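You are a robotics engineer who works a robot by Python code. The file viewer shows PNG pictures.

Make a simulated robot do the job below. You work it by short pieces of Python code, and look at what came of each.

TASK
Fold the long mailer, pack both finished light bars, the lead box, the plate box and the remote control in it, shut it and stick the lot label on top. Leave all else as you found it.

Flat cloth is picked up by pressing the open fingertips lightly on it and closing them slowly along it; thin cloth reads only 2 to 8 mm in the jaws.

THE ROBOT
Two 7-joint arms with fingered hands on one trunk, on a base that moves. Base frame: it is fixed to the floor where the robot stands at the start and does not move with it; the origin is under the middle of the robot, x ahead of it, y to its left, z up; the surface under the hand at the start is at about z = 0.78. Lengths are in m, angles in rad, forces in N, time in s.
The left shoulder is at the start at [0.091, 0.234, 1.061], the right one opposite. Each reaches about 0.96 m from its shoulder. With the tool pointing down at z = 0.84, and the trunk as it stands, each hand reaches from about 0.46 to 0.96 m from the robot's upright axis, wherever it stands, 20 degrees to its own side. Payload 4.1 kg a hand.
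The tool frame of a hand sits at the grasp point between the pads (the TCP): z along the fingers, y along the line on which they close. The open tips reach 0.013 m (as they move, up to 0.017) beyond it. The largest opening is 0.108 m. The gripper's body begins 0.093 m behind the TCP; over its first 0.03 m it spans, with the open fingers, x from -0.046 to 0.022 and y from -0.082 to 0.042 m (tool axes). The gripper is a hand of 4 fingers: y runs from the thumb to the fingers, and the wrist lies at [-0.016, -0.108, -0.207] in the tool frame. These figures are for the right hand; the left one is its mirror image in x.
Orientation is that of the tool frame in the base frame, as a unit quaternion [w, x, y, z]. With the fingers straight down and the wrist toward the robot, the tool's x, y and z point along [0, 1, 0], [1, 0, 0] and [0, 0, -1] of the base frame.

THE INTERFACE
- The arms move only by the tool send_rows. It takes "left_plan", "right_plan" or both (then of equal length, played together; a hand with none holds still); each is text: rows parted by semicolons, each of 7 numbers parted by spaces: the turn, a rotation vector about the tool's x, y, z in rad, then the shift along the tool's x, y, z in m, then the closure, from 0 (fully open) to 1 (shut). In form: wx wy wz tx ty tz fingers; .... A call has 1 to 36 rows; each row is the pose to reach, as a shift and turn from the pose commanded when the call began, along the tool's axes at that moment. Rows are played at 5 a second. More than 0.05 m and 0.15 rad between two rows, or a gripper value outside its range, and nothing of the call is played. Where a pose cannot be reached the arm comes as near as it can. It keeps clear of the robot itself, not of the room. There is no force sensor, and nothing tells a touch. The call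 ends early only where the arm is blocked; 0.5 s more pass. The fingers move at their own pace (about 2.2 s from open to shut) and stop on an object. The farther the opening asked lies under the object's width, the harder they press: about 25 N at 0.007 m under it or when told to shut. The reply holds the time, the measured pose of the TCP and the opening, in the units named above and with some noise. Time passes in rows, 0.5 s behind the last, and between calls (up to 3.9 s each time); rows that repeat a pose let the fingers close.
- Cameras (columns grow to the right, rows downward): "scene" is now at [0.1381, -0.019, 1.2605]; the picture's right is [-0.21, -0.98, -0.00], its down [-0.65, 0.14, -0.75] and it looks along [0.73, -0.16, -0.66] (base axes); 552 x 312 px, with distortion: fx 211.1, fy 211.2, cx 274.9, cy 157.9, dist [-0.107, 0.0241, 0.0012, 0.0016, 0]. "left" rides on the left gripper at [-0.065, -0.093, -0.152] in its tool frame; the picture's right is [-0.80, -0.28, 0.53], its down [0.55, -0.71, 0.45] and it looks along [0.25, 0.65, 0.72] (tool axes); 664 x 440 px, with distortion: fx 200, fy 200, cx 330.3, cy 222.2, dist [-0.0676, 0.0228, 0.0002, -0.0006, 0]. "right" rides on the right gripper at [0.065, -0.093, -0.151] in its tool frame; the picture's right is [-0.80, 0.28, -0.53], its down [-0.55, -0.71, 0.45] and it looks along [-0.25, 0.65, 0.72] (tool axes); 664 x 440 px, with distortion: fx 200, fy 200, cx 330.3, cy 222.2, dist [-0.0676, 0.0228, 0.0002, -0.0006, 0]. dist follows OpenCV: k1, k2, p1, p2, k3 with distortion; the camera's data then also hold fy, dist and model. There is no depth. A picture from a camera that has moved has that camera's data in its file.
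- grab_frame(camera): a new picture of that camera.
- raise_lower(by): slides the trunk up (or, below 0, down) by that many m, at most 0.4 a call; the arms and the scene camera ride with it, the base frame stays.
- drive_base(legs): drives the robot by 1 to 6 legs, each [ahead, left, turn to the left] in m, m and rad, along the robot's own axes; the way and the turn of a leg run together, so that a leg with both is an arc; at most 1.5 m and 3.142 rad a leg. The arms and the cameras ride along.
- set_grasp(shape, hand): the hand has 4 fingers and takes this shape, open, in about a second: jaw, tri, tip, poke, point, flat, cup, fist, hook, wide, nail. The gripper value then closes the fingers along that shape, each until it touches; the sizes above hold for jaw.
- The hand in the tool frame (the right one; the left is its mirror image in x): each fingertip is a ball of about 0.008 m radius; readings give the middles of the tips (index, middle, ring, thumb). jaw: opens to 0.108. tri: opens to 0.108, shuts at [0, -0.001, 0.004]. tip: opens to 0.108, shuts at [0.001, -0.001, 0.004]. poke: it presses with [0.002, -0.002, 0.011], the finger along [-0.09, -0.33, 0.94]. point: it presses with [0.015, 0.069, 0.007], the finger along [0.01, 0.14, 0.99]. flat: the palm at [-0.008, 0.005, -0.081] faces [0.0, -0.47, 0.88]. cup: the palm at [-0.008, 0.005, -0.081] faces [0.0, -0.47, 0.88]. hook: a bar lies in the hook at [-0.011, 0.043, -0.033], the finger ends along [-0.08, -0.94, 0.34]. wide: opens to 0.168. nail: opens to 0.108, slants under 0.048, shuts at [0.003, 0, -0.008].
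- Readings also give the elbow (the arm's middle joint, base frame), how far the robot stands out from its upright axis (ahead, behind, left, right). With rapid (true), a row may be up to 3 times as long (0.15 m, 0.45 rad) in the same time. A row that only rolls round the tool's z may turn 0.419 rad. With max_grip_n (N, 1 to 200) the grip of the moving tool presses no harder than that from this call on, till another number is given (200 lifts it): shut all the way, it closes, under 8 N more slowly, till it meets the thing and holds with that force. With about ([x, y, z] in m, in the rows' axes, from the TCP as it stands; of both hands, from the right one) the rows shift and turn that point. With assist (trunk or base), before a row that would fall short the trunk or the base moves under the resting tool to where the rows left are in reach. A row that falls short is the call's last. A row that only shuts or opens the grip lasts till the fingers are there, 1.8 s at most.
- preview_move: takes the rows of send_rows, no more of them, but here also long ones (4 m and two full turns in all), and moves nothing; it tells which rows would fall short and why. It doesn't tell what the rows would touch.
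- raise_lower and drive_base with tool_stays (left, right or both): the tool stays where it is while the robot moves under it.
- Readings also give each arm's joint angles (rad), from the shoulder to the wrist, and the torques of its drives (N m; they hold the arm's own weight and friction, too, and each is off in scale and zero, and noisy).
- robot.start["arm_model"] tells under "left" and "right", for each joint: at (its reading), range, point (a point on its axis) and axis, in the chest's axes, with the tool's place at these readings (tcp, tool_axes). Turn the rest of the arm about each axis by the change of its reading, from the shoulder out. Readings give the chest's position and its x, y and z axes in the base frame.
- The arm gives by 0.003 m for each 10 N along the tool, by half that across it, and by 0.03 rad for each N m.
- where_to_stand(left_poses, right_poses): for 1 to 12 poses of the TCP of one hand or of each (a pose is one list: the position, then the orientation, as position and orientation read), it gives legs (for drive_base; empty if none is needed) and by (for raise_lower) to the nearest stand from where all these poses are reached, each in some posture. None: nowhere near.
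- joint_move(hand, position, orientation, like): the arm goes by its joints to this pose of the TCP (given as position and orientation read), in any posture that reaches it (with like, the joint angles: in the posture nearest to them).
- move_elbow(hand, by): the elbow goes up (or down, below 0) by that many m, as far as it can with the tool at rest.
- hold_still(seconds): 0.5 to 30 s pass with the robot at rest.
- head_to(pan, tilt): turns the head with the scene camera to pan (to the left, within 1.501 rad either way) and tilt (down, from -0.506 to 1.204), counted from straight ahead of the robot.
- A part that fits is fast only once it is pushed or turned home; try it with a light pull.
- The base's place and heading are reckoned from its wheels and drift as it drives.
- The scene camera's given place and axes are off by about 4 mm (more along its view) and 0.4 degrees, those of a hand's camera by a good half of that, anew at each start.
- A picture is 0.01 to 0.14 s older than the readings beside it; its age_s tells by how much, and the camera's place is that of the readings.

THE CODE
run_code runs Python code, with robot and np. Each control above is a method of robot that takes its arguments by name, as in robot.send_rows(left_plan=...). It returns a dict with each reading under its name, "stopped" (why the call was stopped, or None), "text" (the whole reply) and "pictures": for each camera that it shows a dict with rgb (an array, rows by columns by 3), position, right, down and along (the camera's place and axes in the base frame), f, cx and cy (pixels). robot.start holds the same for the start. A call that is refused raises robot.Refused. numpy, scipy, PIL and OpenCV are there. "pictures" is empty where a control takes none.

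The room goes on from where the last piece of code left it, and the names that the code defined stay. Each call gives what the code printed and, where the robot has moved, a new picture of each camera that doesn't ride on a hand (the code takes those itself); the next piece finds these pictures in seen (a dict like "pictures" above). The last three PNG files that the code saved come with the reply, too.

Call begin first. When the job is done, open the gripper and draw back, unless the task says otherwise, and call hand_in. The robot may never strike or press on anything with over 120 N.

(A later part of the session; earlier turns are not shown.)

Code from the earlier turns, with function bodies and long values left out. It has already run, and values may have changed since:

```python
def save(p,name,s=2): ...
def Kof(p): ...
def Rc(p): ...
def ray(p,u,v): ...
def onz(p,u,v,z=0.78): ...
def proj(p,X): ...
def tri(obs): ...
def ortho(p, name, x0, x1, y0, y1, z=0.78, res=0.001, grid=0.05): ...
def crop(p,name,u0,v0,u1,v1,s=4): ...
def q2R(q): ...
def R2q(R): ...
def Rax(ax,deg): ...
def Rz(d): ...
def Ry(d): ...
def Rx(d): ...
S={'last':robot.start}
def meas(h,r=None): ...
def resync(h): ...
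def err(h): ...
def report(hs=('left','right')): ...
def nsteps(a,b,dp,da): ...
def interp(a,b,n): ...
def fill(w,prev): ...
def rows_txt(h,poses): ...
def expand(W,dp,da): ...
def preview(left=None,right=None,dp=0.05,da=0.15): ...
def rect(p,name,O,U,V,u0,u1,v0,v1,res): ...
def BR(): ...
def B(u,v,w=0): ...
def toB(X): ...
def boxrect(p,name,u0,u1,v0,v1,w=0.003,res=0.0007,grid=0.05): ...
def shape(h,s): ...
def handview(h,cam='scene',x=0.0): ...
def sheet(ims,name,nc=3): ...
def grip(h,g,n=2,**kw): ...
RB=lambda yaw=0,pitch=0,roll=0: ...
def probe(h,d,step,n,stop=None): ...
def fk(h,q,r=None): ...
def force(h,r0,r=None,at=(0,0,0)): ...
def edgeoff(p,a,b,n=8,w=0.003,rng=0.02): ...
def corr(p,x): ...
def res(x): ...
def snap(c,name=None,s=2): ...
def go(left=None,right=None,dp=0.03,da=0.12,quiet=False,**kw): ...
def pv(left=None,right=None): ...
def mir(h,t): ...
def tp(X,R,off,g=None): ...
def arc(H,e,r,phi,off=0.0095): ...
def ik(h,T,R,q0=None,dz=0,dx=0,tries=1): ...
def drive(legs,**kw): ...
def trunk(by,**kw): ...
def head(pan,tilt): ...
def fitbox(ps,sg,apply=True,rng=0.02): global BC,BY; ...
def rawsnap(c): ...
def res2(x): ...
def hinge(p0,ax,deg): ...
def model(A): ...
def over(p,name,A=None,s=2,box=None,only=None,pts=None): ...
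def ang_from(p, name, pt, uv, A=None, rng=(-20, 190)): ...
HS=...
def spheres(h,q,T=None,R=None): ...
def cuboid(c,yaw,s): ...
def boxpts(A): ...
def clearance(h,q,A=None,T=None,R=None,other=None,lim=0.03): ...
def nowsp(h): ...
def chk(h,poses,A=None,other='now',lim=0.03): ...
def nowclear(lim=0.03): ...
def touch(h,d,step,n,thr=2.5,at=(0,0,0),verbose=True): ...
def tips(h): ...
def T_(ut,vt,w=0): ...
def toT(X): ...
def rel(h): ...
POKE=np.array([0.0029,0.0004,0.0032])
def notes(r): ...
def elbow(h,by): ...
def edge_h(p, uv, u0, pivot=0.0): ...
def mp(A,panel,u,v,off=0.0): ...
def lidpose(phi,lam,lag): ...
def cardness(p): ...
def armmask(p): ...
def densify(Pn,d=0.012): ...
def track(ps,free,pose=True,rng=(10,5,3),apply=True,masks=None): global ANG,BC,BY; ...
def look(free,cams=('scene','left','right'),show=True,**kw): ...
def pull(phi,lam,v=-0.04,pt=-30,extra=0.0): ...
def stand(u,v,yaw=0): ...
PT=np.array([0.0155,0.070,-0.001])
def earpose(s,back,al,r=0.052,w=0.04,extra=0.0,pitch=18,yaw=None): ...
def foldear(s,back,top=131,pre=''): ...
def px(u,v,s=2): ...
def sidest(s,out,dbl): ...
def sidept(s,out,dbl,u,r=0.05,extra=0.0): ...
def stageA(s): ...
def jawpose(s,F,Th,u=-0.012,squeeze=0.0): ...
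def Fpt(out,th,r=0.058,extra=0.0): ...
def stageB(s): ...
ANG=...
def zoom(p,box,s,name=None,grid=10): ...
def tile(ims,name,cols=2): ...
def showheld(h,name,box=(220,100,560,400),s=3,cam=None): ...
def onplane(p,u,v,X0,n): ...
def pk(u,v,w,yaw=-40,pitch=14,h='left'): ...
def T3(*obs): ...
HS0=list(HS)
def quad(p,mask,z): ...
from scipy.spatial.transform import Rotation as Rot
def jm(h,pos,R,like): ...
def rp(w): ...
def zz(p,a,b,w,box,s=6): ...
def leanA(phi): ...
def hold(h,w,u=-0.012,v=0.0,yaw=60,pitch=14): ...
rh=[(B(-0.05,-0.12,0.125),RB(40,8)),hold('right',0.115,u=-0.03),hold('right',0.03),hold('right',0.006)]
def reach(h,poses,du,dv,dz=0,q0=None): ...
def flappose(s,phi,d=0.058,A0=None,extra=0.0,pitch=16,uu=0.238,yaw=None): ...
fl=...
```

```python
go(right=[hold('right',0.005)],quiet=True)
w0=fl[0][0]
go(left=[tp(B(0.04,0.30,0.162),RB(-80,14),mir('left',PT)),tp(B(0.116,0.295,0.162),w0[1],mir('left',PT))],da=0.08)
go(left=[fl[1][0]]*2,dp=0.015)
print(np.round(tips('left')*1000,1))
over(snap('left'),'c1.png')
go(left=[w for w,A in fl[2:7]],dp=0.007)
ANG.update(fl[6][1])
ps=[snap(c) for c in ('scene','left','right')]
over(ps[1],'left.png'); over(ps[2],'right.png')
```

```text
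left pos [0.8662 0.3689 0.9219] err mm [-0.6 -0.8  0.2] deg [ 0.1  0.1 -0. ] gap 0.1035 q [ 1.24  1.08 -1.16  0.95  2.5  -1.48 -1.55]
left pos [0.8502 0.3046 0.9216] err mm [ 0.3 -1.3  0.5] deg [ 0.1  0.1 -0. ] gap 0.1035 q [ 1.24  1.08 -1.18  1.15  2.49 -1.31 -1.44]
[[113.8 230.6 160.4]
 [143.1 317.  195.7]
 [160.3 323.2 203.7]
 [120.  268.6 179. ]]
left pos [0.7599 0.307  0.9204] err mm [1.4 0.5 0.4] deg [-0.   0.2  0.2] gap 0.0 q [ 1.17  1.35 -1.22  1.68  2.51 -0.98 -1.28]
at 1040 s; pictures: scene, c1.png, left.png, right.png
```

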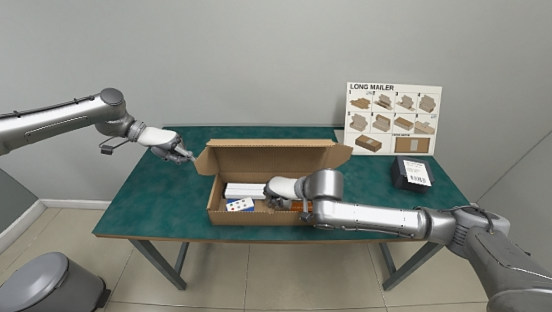

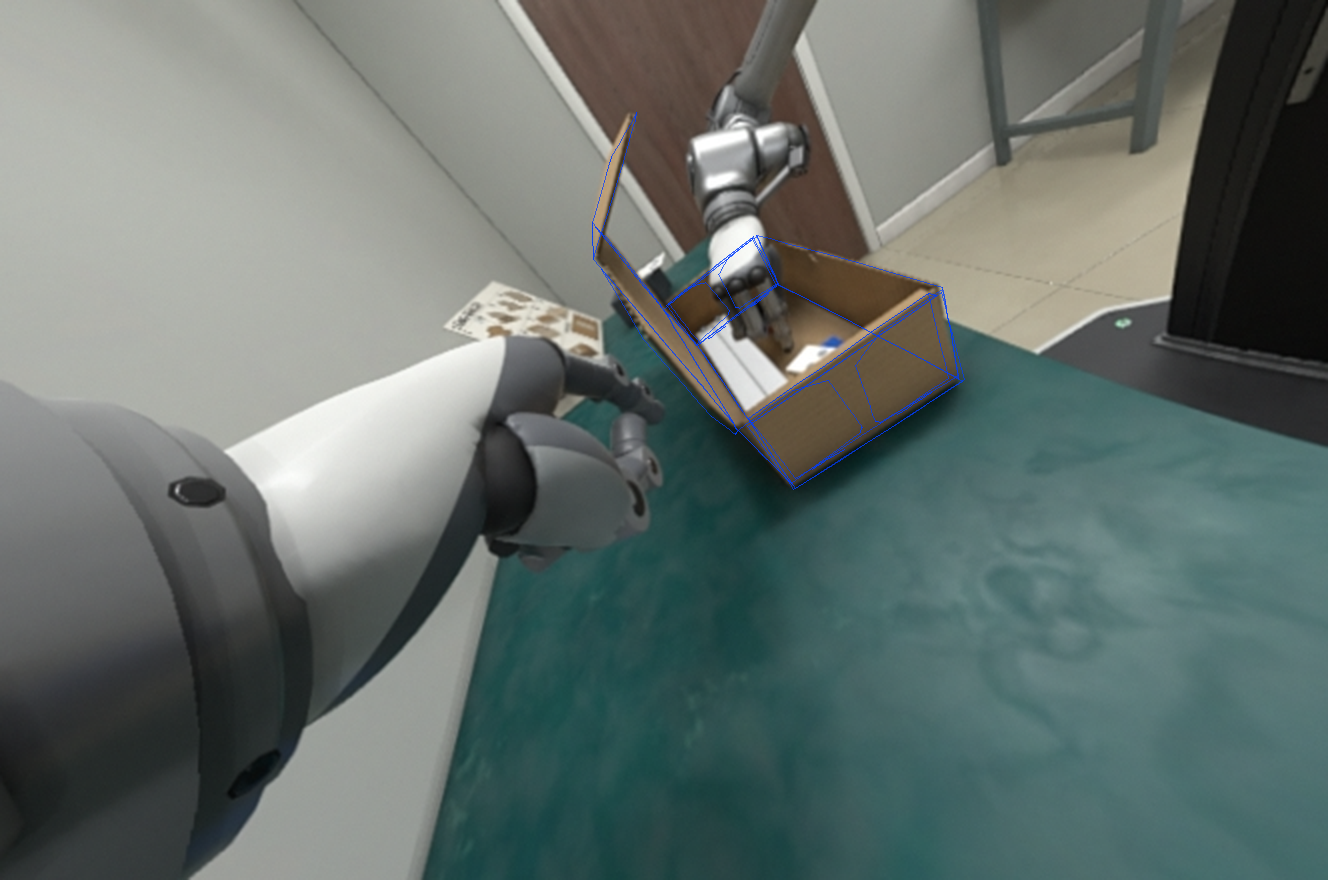

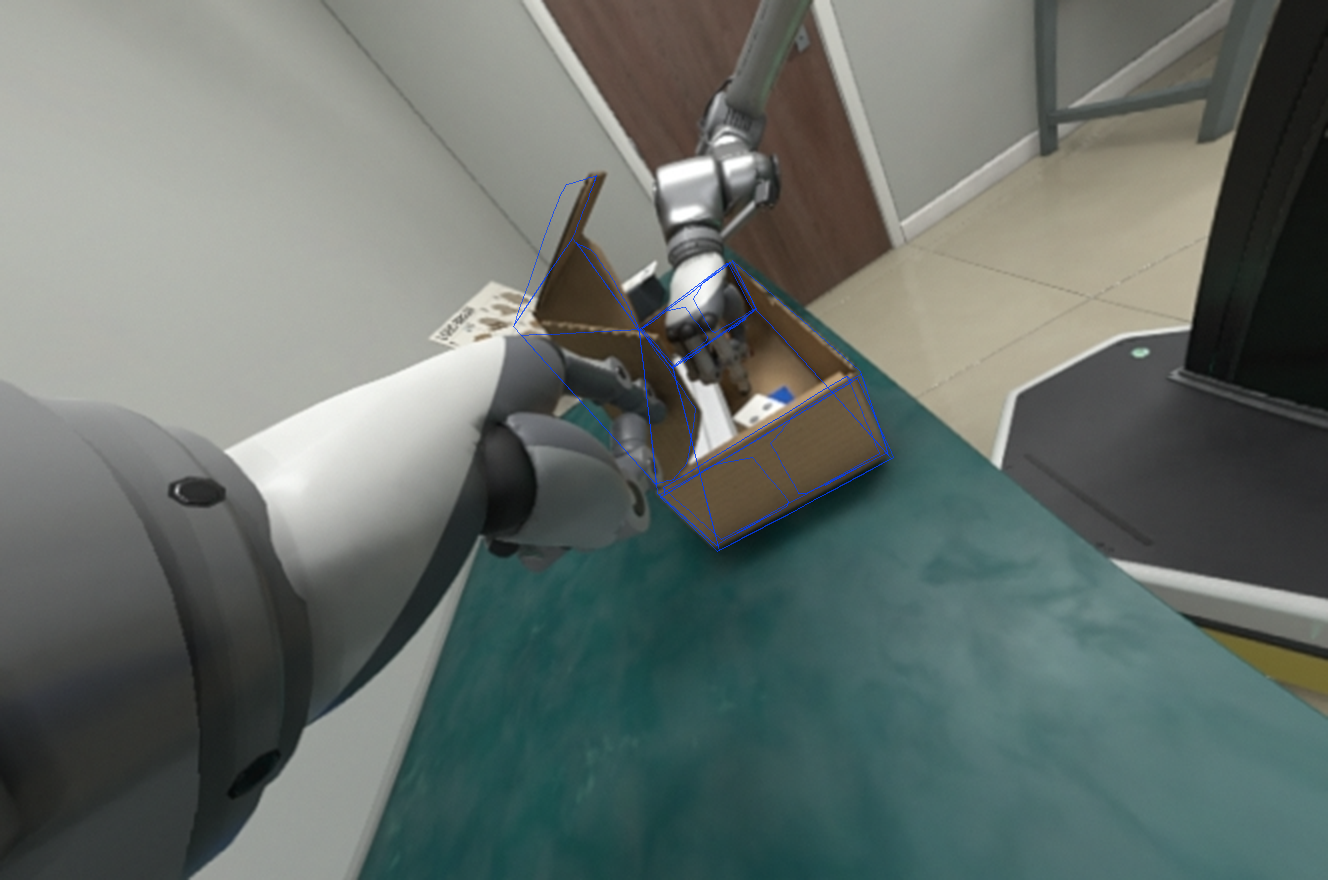

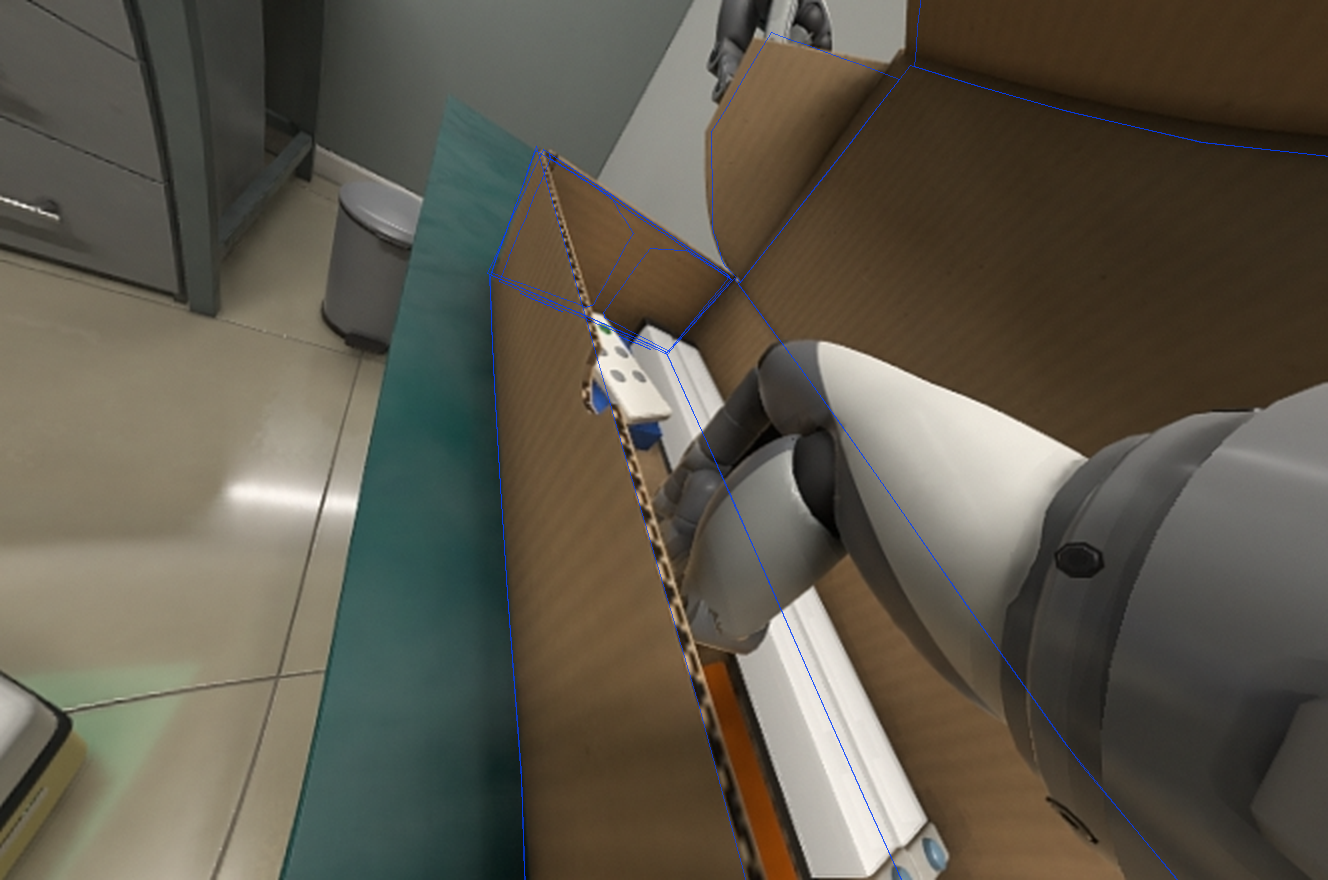

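```python
go(left=[w for w,A in fl[7:11]]+[fl[10][0]],dp=0.006)
ANG.update(fl[10][1])
ps=look(['lid','dustL','back'],show=False)
over(ps[0],'scene.png',s=6,box=(170,110,370,240));over(ps[1],'left.png'); over(ps[2],'right.png'); print(np.round(tips('left')*1000,1))
```

```text
left pos [0.7105 0.2585 0.9218] err mm [-0.  -0.3  0.9] deg [-0.2 -0.1 -0.1] gap 0.1035 q [ 1.49  1.49 -1.75  2.22  1.91 -0.22 -0.41]
track n 317 mad 0.49 d [ 1.   0.5 -0.1] {'lid': 2.6, 'dustL': 115.6, 'back': 89.0}
[[ 20.9 154.2 160.6]
 [  2.6 243.5 195.8]
 [ 14.4 257.4 203.8]
 [  6.4 189.9 179.3]]
at 1043 s; pictures: scene, scene.png, left.png, right.png
```

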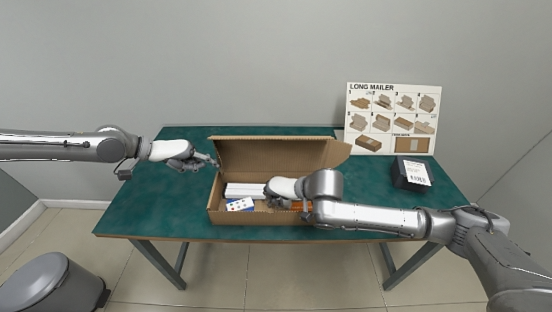

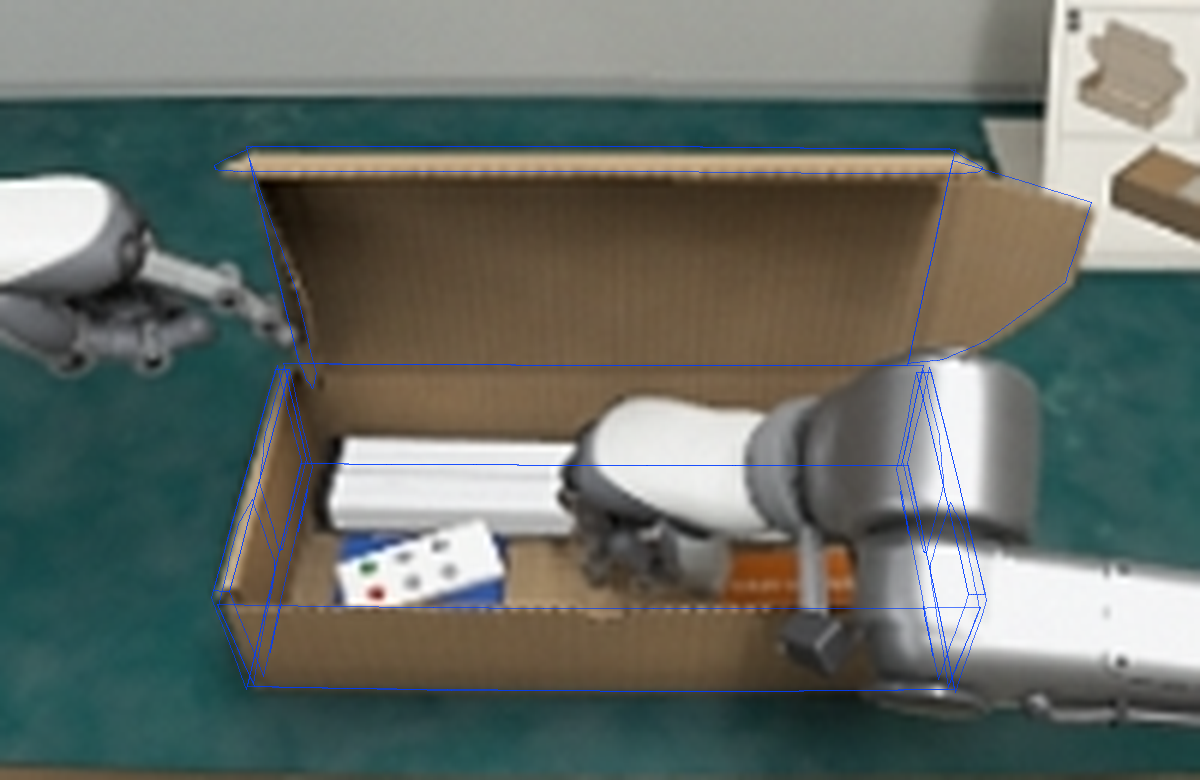

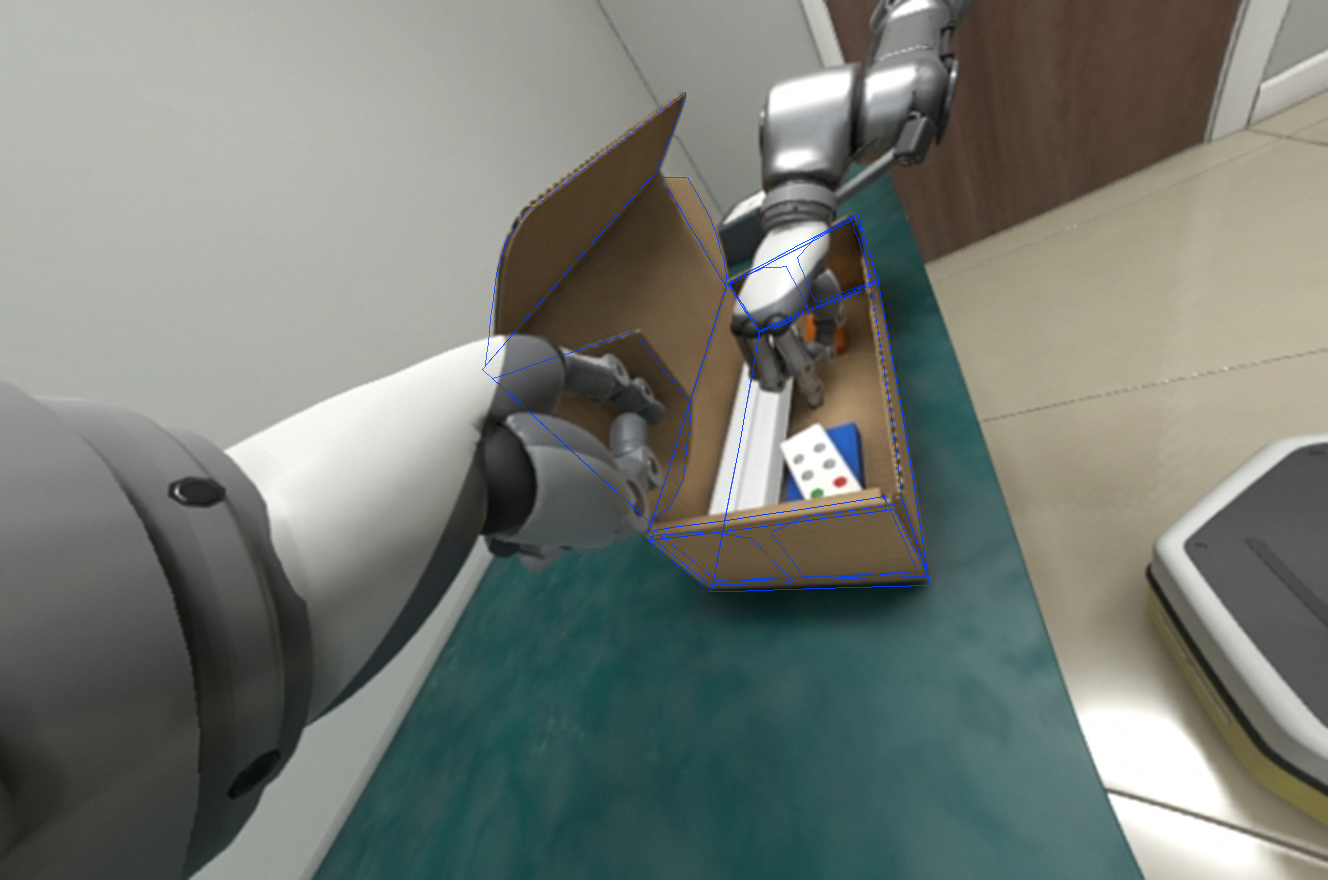

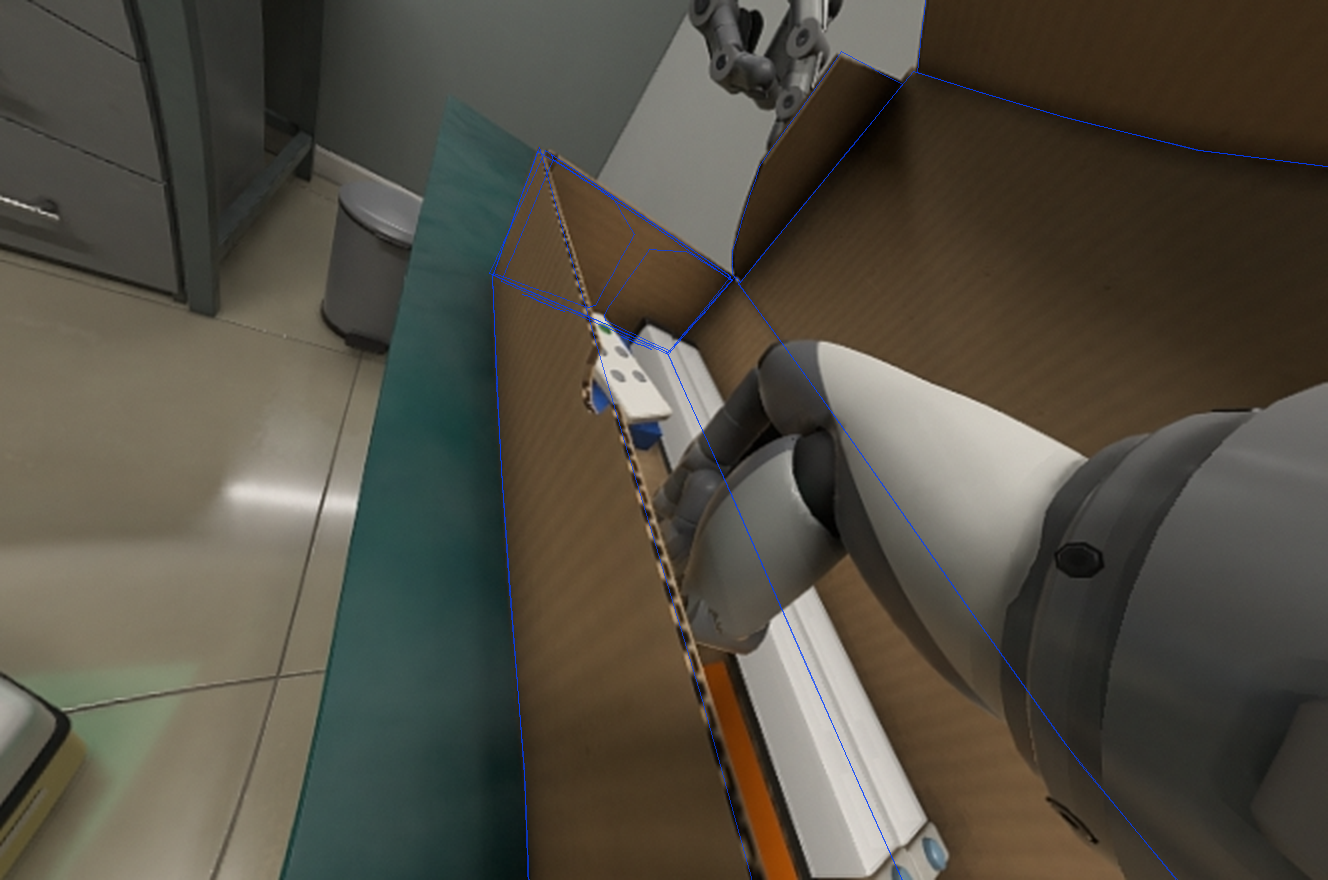

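```python
A0=dict(ANG)
go(left=[flappose(1,f,A0=A0)[0] for f in (105,90,75)]+[flappose(1,62,A0=A0,extra=0.01,yaw=70)[0]]*2,dp=0.008)
ANG['dustL']=76
ps=look(['lid','dustL','back'],show=False)
over(ps[0],'scene.png',s=6,box=(170,110,370,240));over(ps[1],'left.png'); over(ps[2],'right.png',s=5,box=(240,0,500,200))
```

```text
left pos [0.7455 0.3175 0.9235] err mm [-0.2 -0.4  2. ] deg [-0.1  0.3 -0.2] gap 0.0 q [ 1.17  1.5  -1.29  1.92  2.41 -0.64 -1.01]
track n 288 mad 0.45 d [-0.2 -0.2 -0.1] {'lid': 3.7, 'dustL': 80.2, 'back': 88.0}
at 1046 s; pictures: scene, scene.png, left.png, right.png
```

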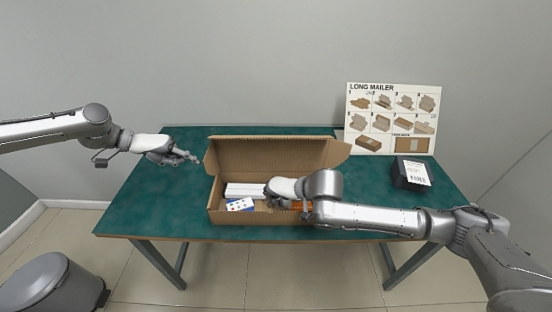

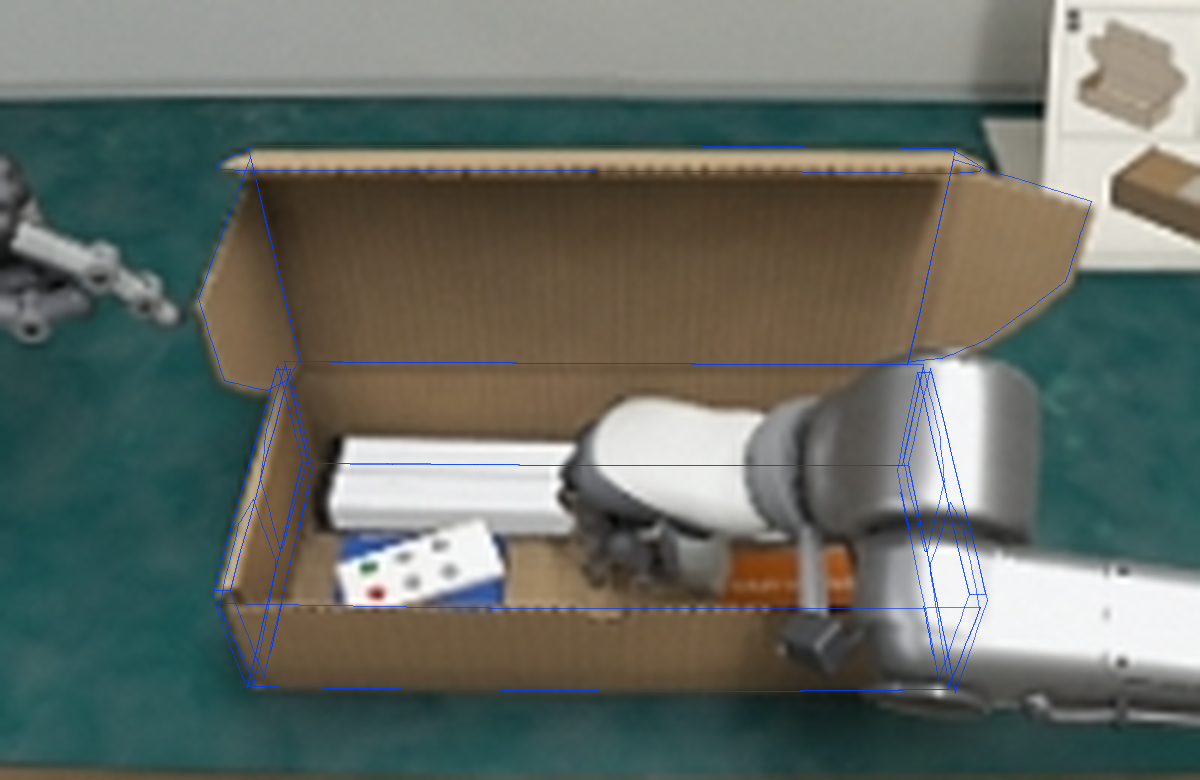

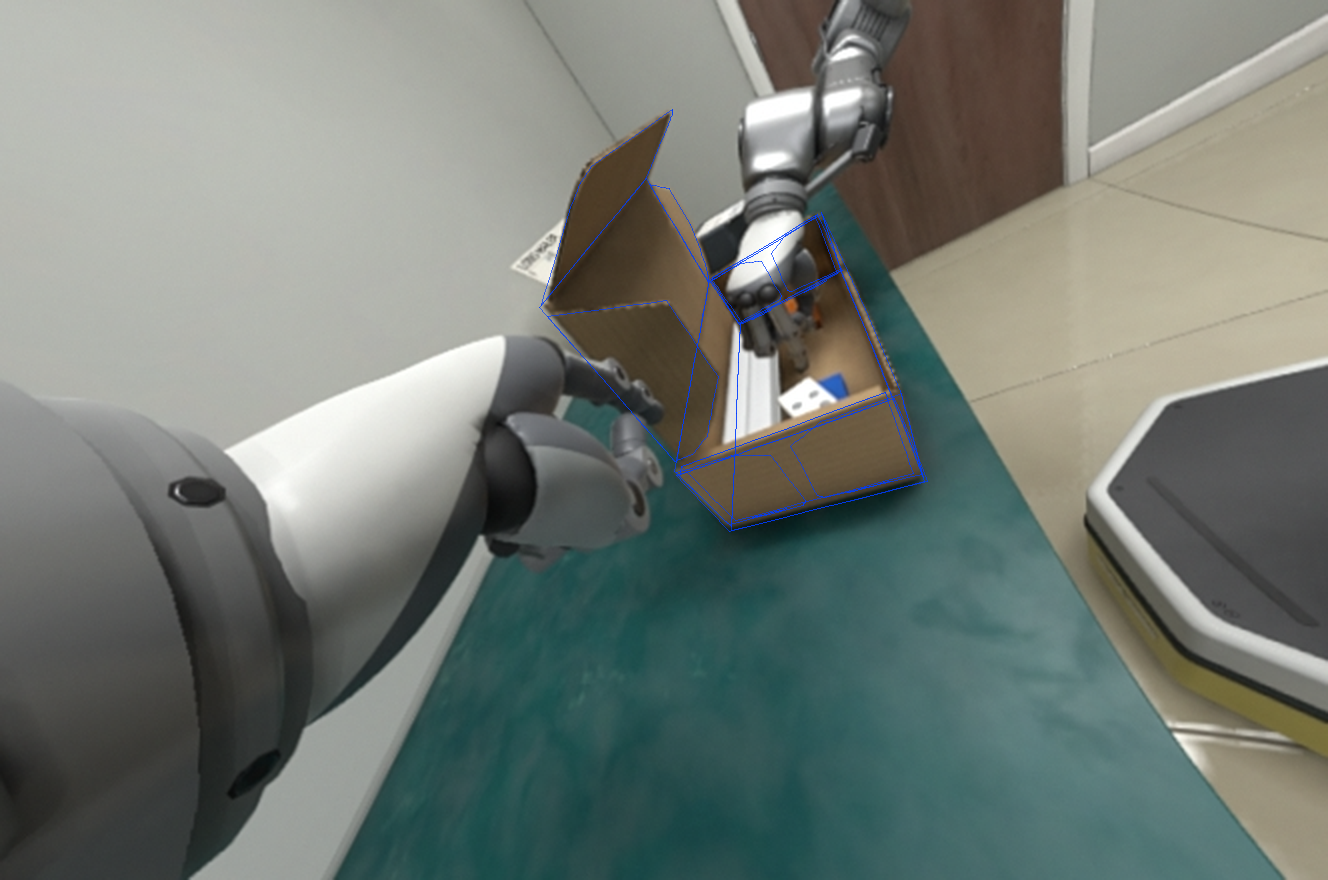

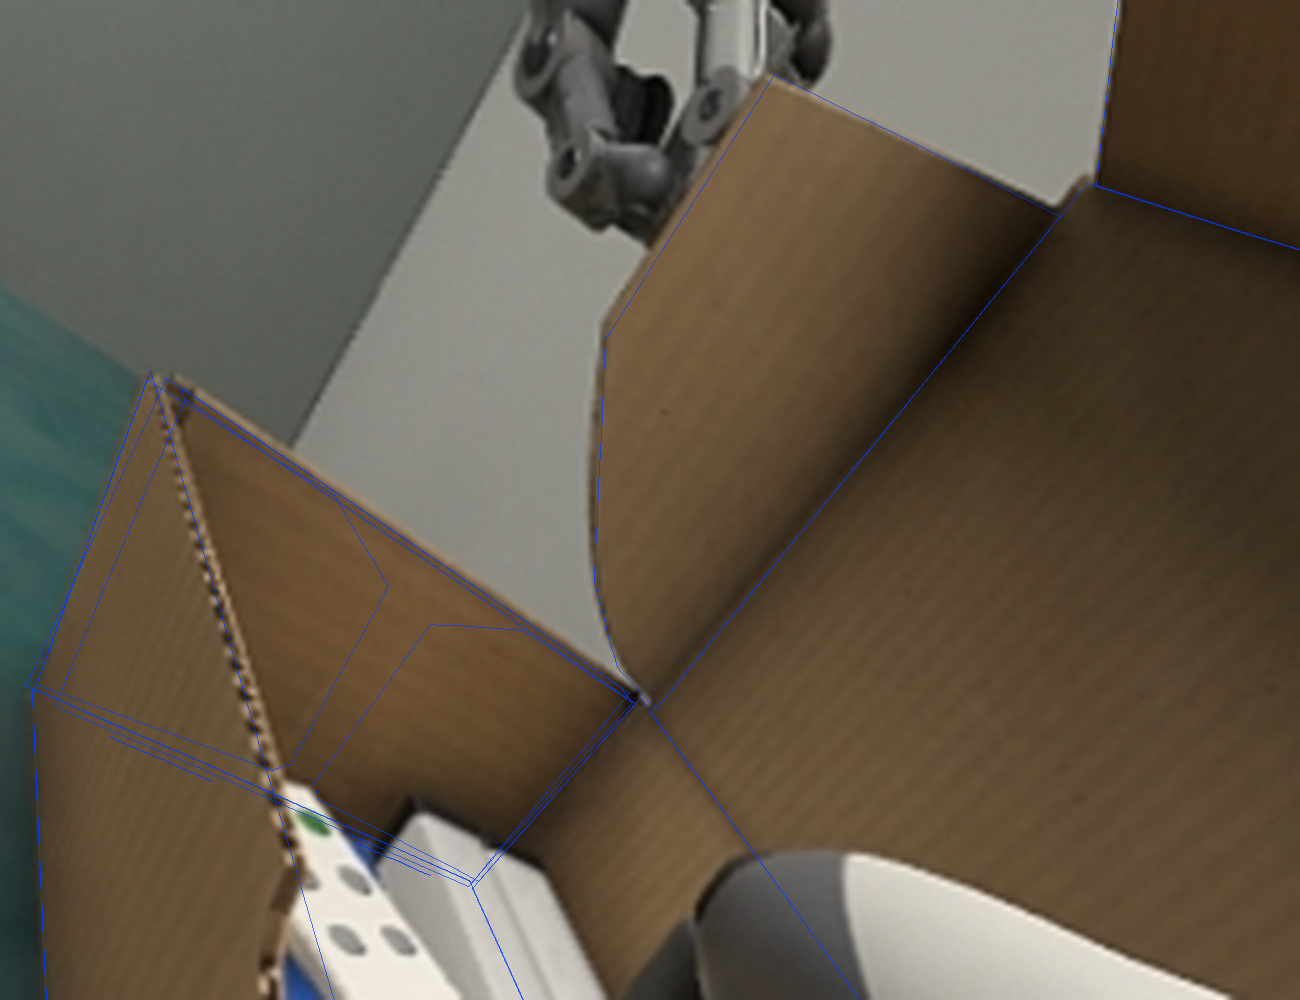

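```python
def foldflap(s,to,A0=None,back=True):
    h='left' if s>0 else 'right'; n='dust'+('L' if s>0 else 'R'); A0=A0 or dict(ANG)
    fs=[f for f in (75,90,105,115) if f<to-4]+[to,to]
    go(**{h:[flappose(s,f,A0=A0)[0] for f in fs]},dp=0.006)
    ANG[n]=to; look(['lid',n,'back'],show=False); mx=ANG[n]
    go(**{h:[flappose(s,f,A0=A0)[0] for f in (115,105,90,78)]+[flappose(s,68,A0=A0,extra=0.01,yaw=70)[0]]*2},dp=0.008)
    ANG[n]=mx-36; return look(['lid',n,'back'],show=False)
ps=foldflap(1,126.5)
over(ps[0],'scene.png',s=6,box=(170,110,370,240))
```

```text
left pos [0.7073 0.25   0.9224] err mm [ 1.6 -0.   1.3] deg [-0.1  0.1  0. ] gap 0.0 q [ 1.44  1.5  -1.84  2.26  1.03 -0.12  0.43]
track n 306 mad 0.38 d [0.1 0.5 0. ] {'lid': 0.1, 'dustL': 125.5, 'back': 89.4}
left pos [0.7421 0.3142 0.923 ] err mm [ 0.4 -0.2  1.8] deg [-0.   0.  -0.2] gap 0.0 q [ 1.7   1.45 -2.3   1.84  0.18  0.55  1.1 ]
track n 325 mad 0.51 d [-0.1  0.3  0. ] {'lid': 0.6, 'dustL': 89.2, 'back': 89.0}
at 1053 s; pictures: scene, scene.png
```

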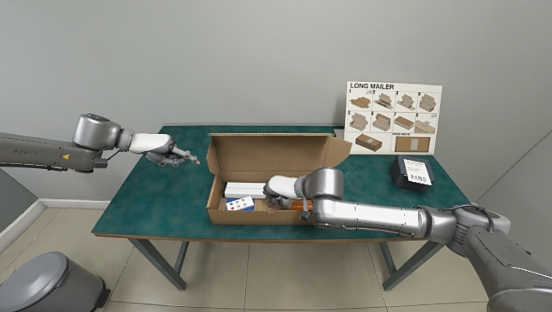

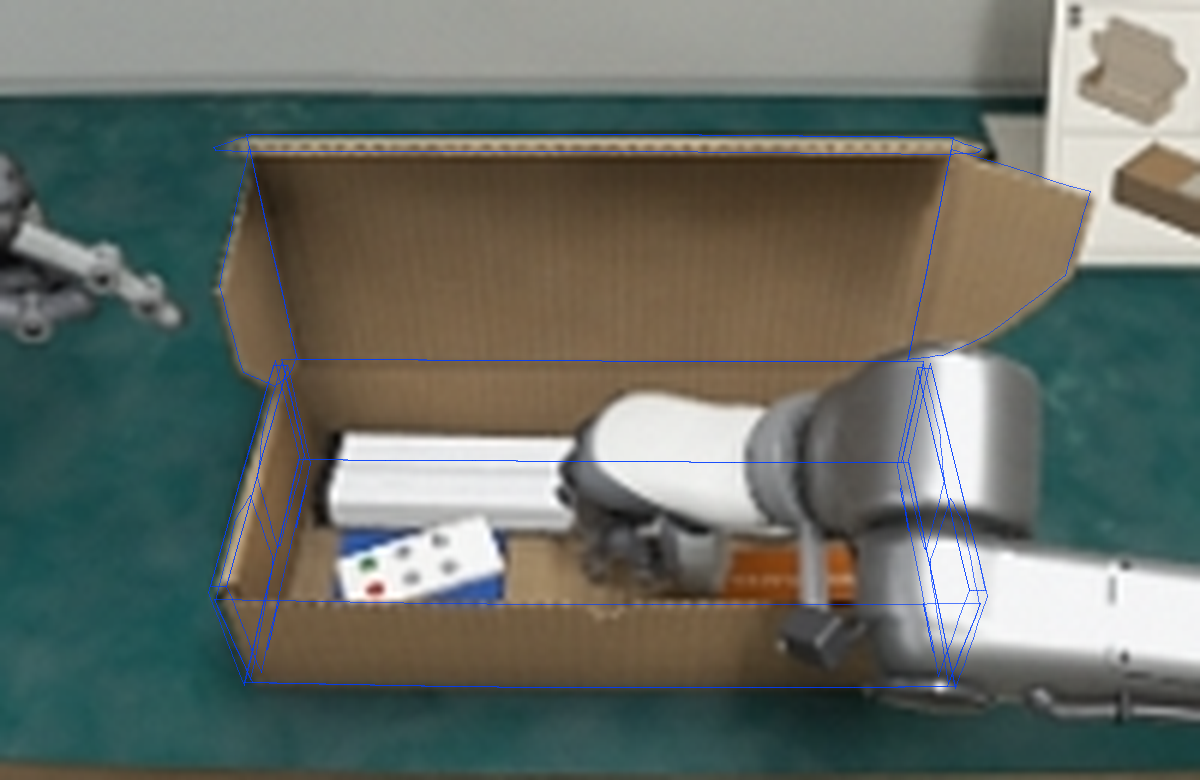

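```python
ro=[hold('right',0.03),hold('right',0.115,u=-0.03),(B(-0.055,-0.14,0.13),RB(62,10)),(B(-0.03,-0.33,0.15),RB(65,10))]
chk('right',ro,lim=0.035); pv(right=ro)
lh=[(B(-0.05,0.28,0.145),RB(-70,12)),(B(-0.06,0.12,0.13),RB(-68,12)),hold('left',0.115,u=-0.03,yaw=65),hold('left',0.03,yaw=65),hold('left',0.005,yaw=65)]
chk('left',lh,lim=0.035,other=None); pv(left=lh)
```

```text
0 ikerr 0.0 margin 0.39 [ 0.8  0.8 -1.2  2.1  0.6 -0.8  0.6] {'front': ('thMCP', 27)}
1 ikerr 0.0 margin 0.24 [ 1.1  0.9 -1.4  2.3  0.6 -0.7  0.9] {}
2 ikerr 0.0 margin 0.09 [ 0.8  1.2 -0.9  2.4  1.1 -0.8  0.3] {}
3 ikerr 0.0 margin 0.38 [ 0.3  1.3 -0.2  2.1  1.8 -1.  -0.5] {}
4 rows: ['every row is in reach']
0 ikerr 0.0 margin 0.56 [ 1.3  1.6 -1.7  2.  -0.4  0.5  1.6] {}
1 ikerr 0.0 margin 0.43 [ 1.5  1.3 -2.   2.1 -0.9  0.2  2.3] {}
2 ikerr 0.0 margin 0.40 [ 1.6  1.  -2.1  2.1 -0.1 -0.2  1.7] {}
3 ikerr 0.0 margin 0.51 [ 1.3  0.9 -1.8  2.   0.1 -0.3  1.3] {'front': ('wrist', 24), 'feL': ('wrist', 25), 'dustL': ('wrist', 20), 'outL': ('wrist', 25), 'spL': ('wrist', 26), 'inL': ('wrist', 26)}
4 ikerr 0.0 margin 0.49 [ 1.1  0.9 -1.6  2.   0.4 -0.4  0.9] {'front': ('wrist', 18), 'feL': ('wrist', 21), 'dustL': ('wrist', 13), 'outL': ('wrist', 23), 'spL': ('wrist', 23), 'inL': ('wrist', 23)}
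5 rows: ['every row is in reach']
at 1053 s; pictures: scene
```

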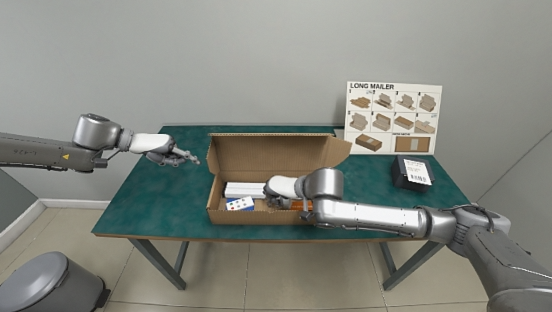

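```python
go(right=ro[:2],dp=0.015); go(right=ro[2:])
shape('right','point')
go(left=lh[:1]); shape('left','poke')
go(left=[(B(-0.05,0.12,0.135),RB(-50,10)),hold('left',0.118,u=-0.028,yaw=52,pitch=10)],da=0.07)
lh=[hold('left',0.06,u=-0.015,yaw=52,pitch=10),hold('left',0.03,yaw=52,pitch=10),hold('left',0.005,yaw=52,pitch=10)]
chk('left',lh,lim=0.04); pv(left=lh)
```

```text
right pos [0.6293 0.0509 0.8967] err mm [-0.4 -0.6 -1.3] deg [-0.1  0.1  0.1] gap 0.0 q [ 0.92  0.84 -1.12  2.3   0.7  -0.91  0.64]
right pos [ 0.5572 -0.2663  0.9281] err mm [ 2.7  1.  -1.9] deg [ 0.2 -0.   0.1] gap 0.0 q [ 0.86  1.63 -0.97  2.15  2.1  -0.64 -0.68]
left pos [0.6685 0.3309 0.9272] err mm [-3.  -0.8  2.2] deg [-0.1 -0.3  0.1] gap 0.0 q [ 1.66  1.62 -2.24  2.03 -0.18  0.46  1.36]
left pos [0.6322 0.055  0.9017] err mm [-0.3 -1.   0.6] deg [0.  0.  0.2] gap 0.0 q [ 1.76  0.93 -2.16  2.22  0.02 -0.5   1.86]
0 ikerr 0.0 margin 0.34 [ 1.3  0.9 -1.7  2.2  0.3 -0.6  1.3] {'front': ('thMCP', 28)}
1 ikerr 0.0 margin 0.37 [ 1.   0.9 -1.5  2.1  0.4 -0.7  1. ] {'front': ('thMCP', 22), 'lid': ('knuckle', 38)}
2 ikerr 0.0 margin 0.40 [ 0.9  0.8 -1.3  2.1  0.4 -0.8  0.8] {'front': ('thMCP', 20), 'back': ('knuckle', 39), 'lid': ('knuckle', 38)}
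3 rows: ['every row is in reach']
at 1066 s; pictures: scene
```

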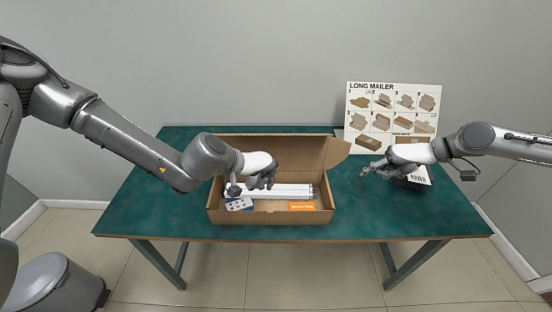

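```python
go(left=lh[:2],dp=0.015); nowclear()
go(left=[hold('left',0.016,yaw=52,pitch=10),lh[2],lh[2]],dp=0.004)
ps=look(['lid','back','tuck'],show=False)
def leanR(phi):
    A=dict(ANG); k=np.interp(phi,[0,25,70,110,135],[0,1,1,0.5,0.0]); A['lid']=ANG['lid']+k*5; return A
fr=[flappose(-1,0,extra=0.02,d=0.125),flappose(-1,0,extra=0.015)]+[flappose(-1,f,A0=leanR(f)) for f in (0,15,30,45,60)]
pre=[tp(B(0.04,-0.30,0.162),RB(80,14),PT)]
chk('right',pre+[w for w,A in fr],[ANG]+[A for w,A in fr],lim=0.06); pv(right=pre+[w for w,A in fr])
```

```text
left pos [0.6486 0.0511 0.813 ] err mm [ 0.5 -1.3 -0.1] deg [-0.1 -0.1  0.2] gap 0.0 q [ 1.52  0.84 -2.1   2.05 -0.12 -0.51  1.84]
left {'front': ('thMCP', 22)}
right {}
left pos [0.6509 0.0503 0.7923] err mm [ 2.8 -2.1  4.2] deg [-0.3 -0.3  0.1] gap 0.0 q [ 1.45  0.83 -2.08  2.01 -0.15 -0.51  1.83]
track n 344 mad 0.64 d [ 0.7 -3.1  0. ] {'lid': 4.5, 'back': 87.4, 'tuck': 57.9}
0 ikerr 0.0 margin 0.67 [ 0.7  1.3 -0.6  1.6  2.2 -1.2 -1.1] {}
1 ikerr 0.0 margin 0.41 [ 1.   1.  -0.6  1.1  2.1 -1.6 -1.4] {}
2 ikerr 0.0 margin 0.53 [ 1.   1.  -0.6  1.3  2.1 -1.5 -1.2] {'dustR': ('PIP', 47)}
3 ikerr 0.0 margin 0.55 [ 0.9  1.  -0.6  1.3  2.1 -1.5 -1.2] {'dustR': ('PIP', 34)}
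4 ikerr 0.0 margin 0.58 [ 0.9  1.  -0.5  1.4  2.1 -1.4 -1.1] {'dustR': ('PIP', 40)}
5 ikerr 0.0 margin 0.61 [ 0.8  1.  -0.5  1.5  2.1 -1.4 -1.1] {'dustR': ('PIP', 45)}
6 ikerr 0.0 margin 0.64 [ 0.7  1.1 -0.5  1.6  2.1 -1.4 -1. ] {'dustR': ('PIP', 48)}
7 ikerr 0.0 margin 0.70 [ 0.7  1.1 -0.4  1.7  2.  -1.3 -0.9] {'dustR': ('PIP', 48)}
8 rows: ['every row is in reach']
at 1070 s; pictures: scene
```

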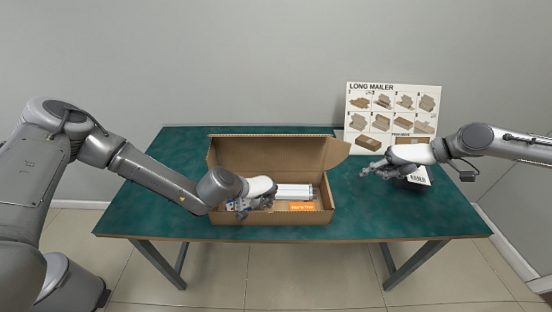

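```python
go(right=pre+[fr[0][0]],da=0.08); go(right=[fr[1][0]]*2,dp=0.015)
ps=look(['lid','back','tuck'],show=False)
over(ps[0],'scene.png',s=6,box=(170,110,370,240));over(ps[1],'left.png'); over(ps[2],'right.png')
```

```text
right pos [ 0.6983 -0.3355  0.9229] err mm [-0.1  1.2 -0.7] deg [0.1 0.1 0.3] gap 0.0 q [ 1.1   1.05 -0.87  1.05  2.31 -1.51 -1.42]
right pos [ 0.7077 -0.2719  0.9212] err mm [-0.8 -1.6 -2.2] deg [-0.1  0.1  0.2] gap 0.0 q [ 1.12  1.07 -0.93  1.26  2.33 -1.35 -1.3 ]
track n 390 mad 0.51 d [ 0.9 -0.4  0.1] {'lid': 2.8, 'back': 88.1, 'tuck': 57.1}
at 1074 s; pictures: scene, scene.png, left.png, right.png
```

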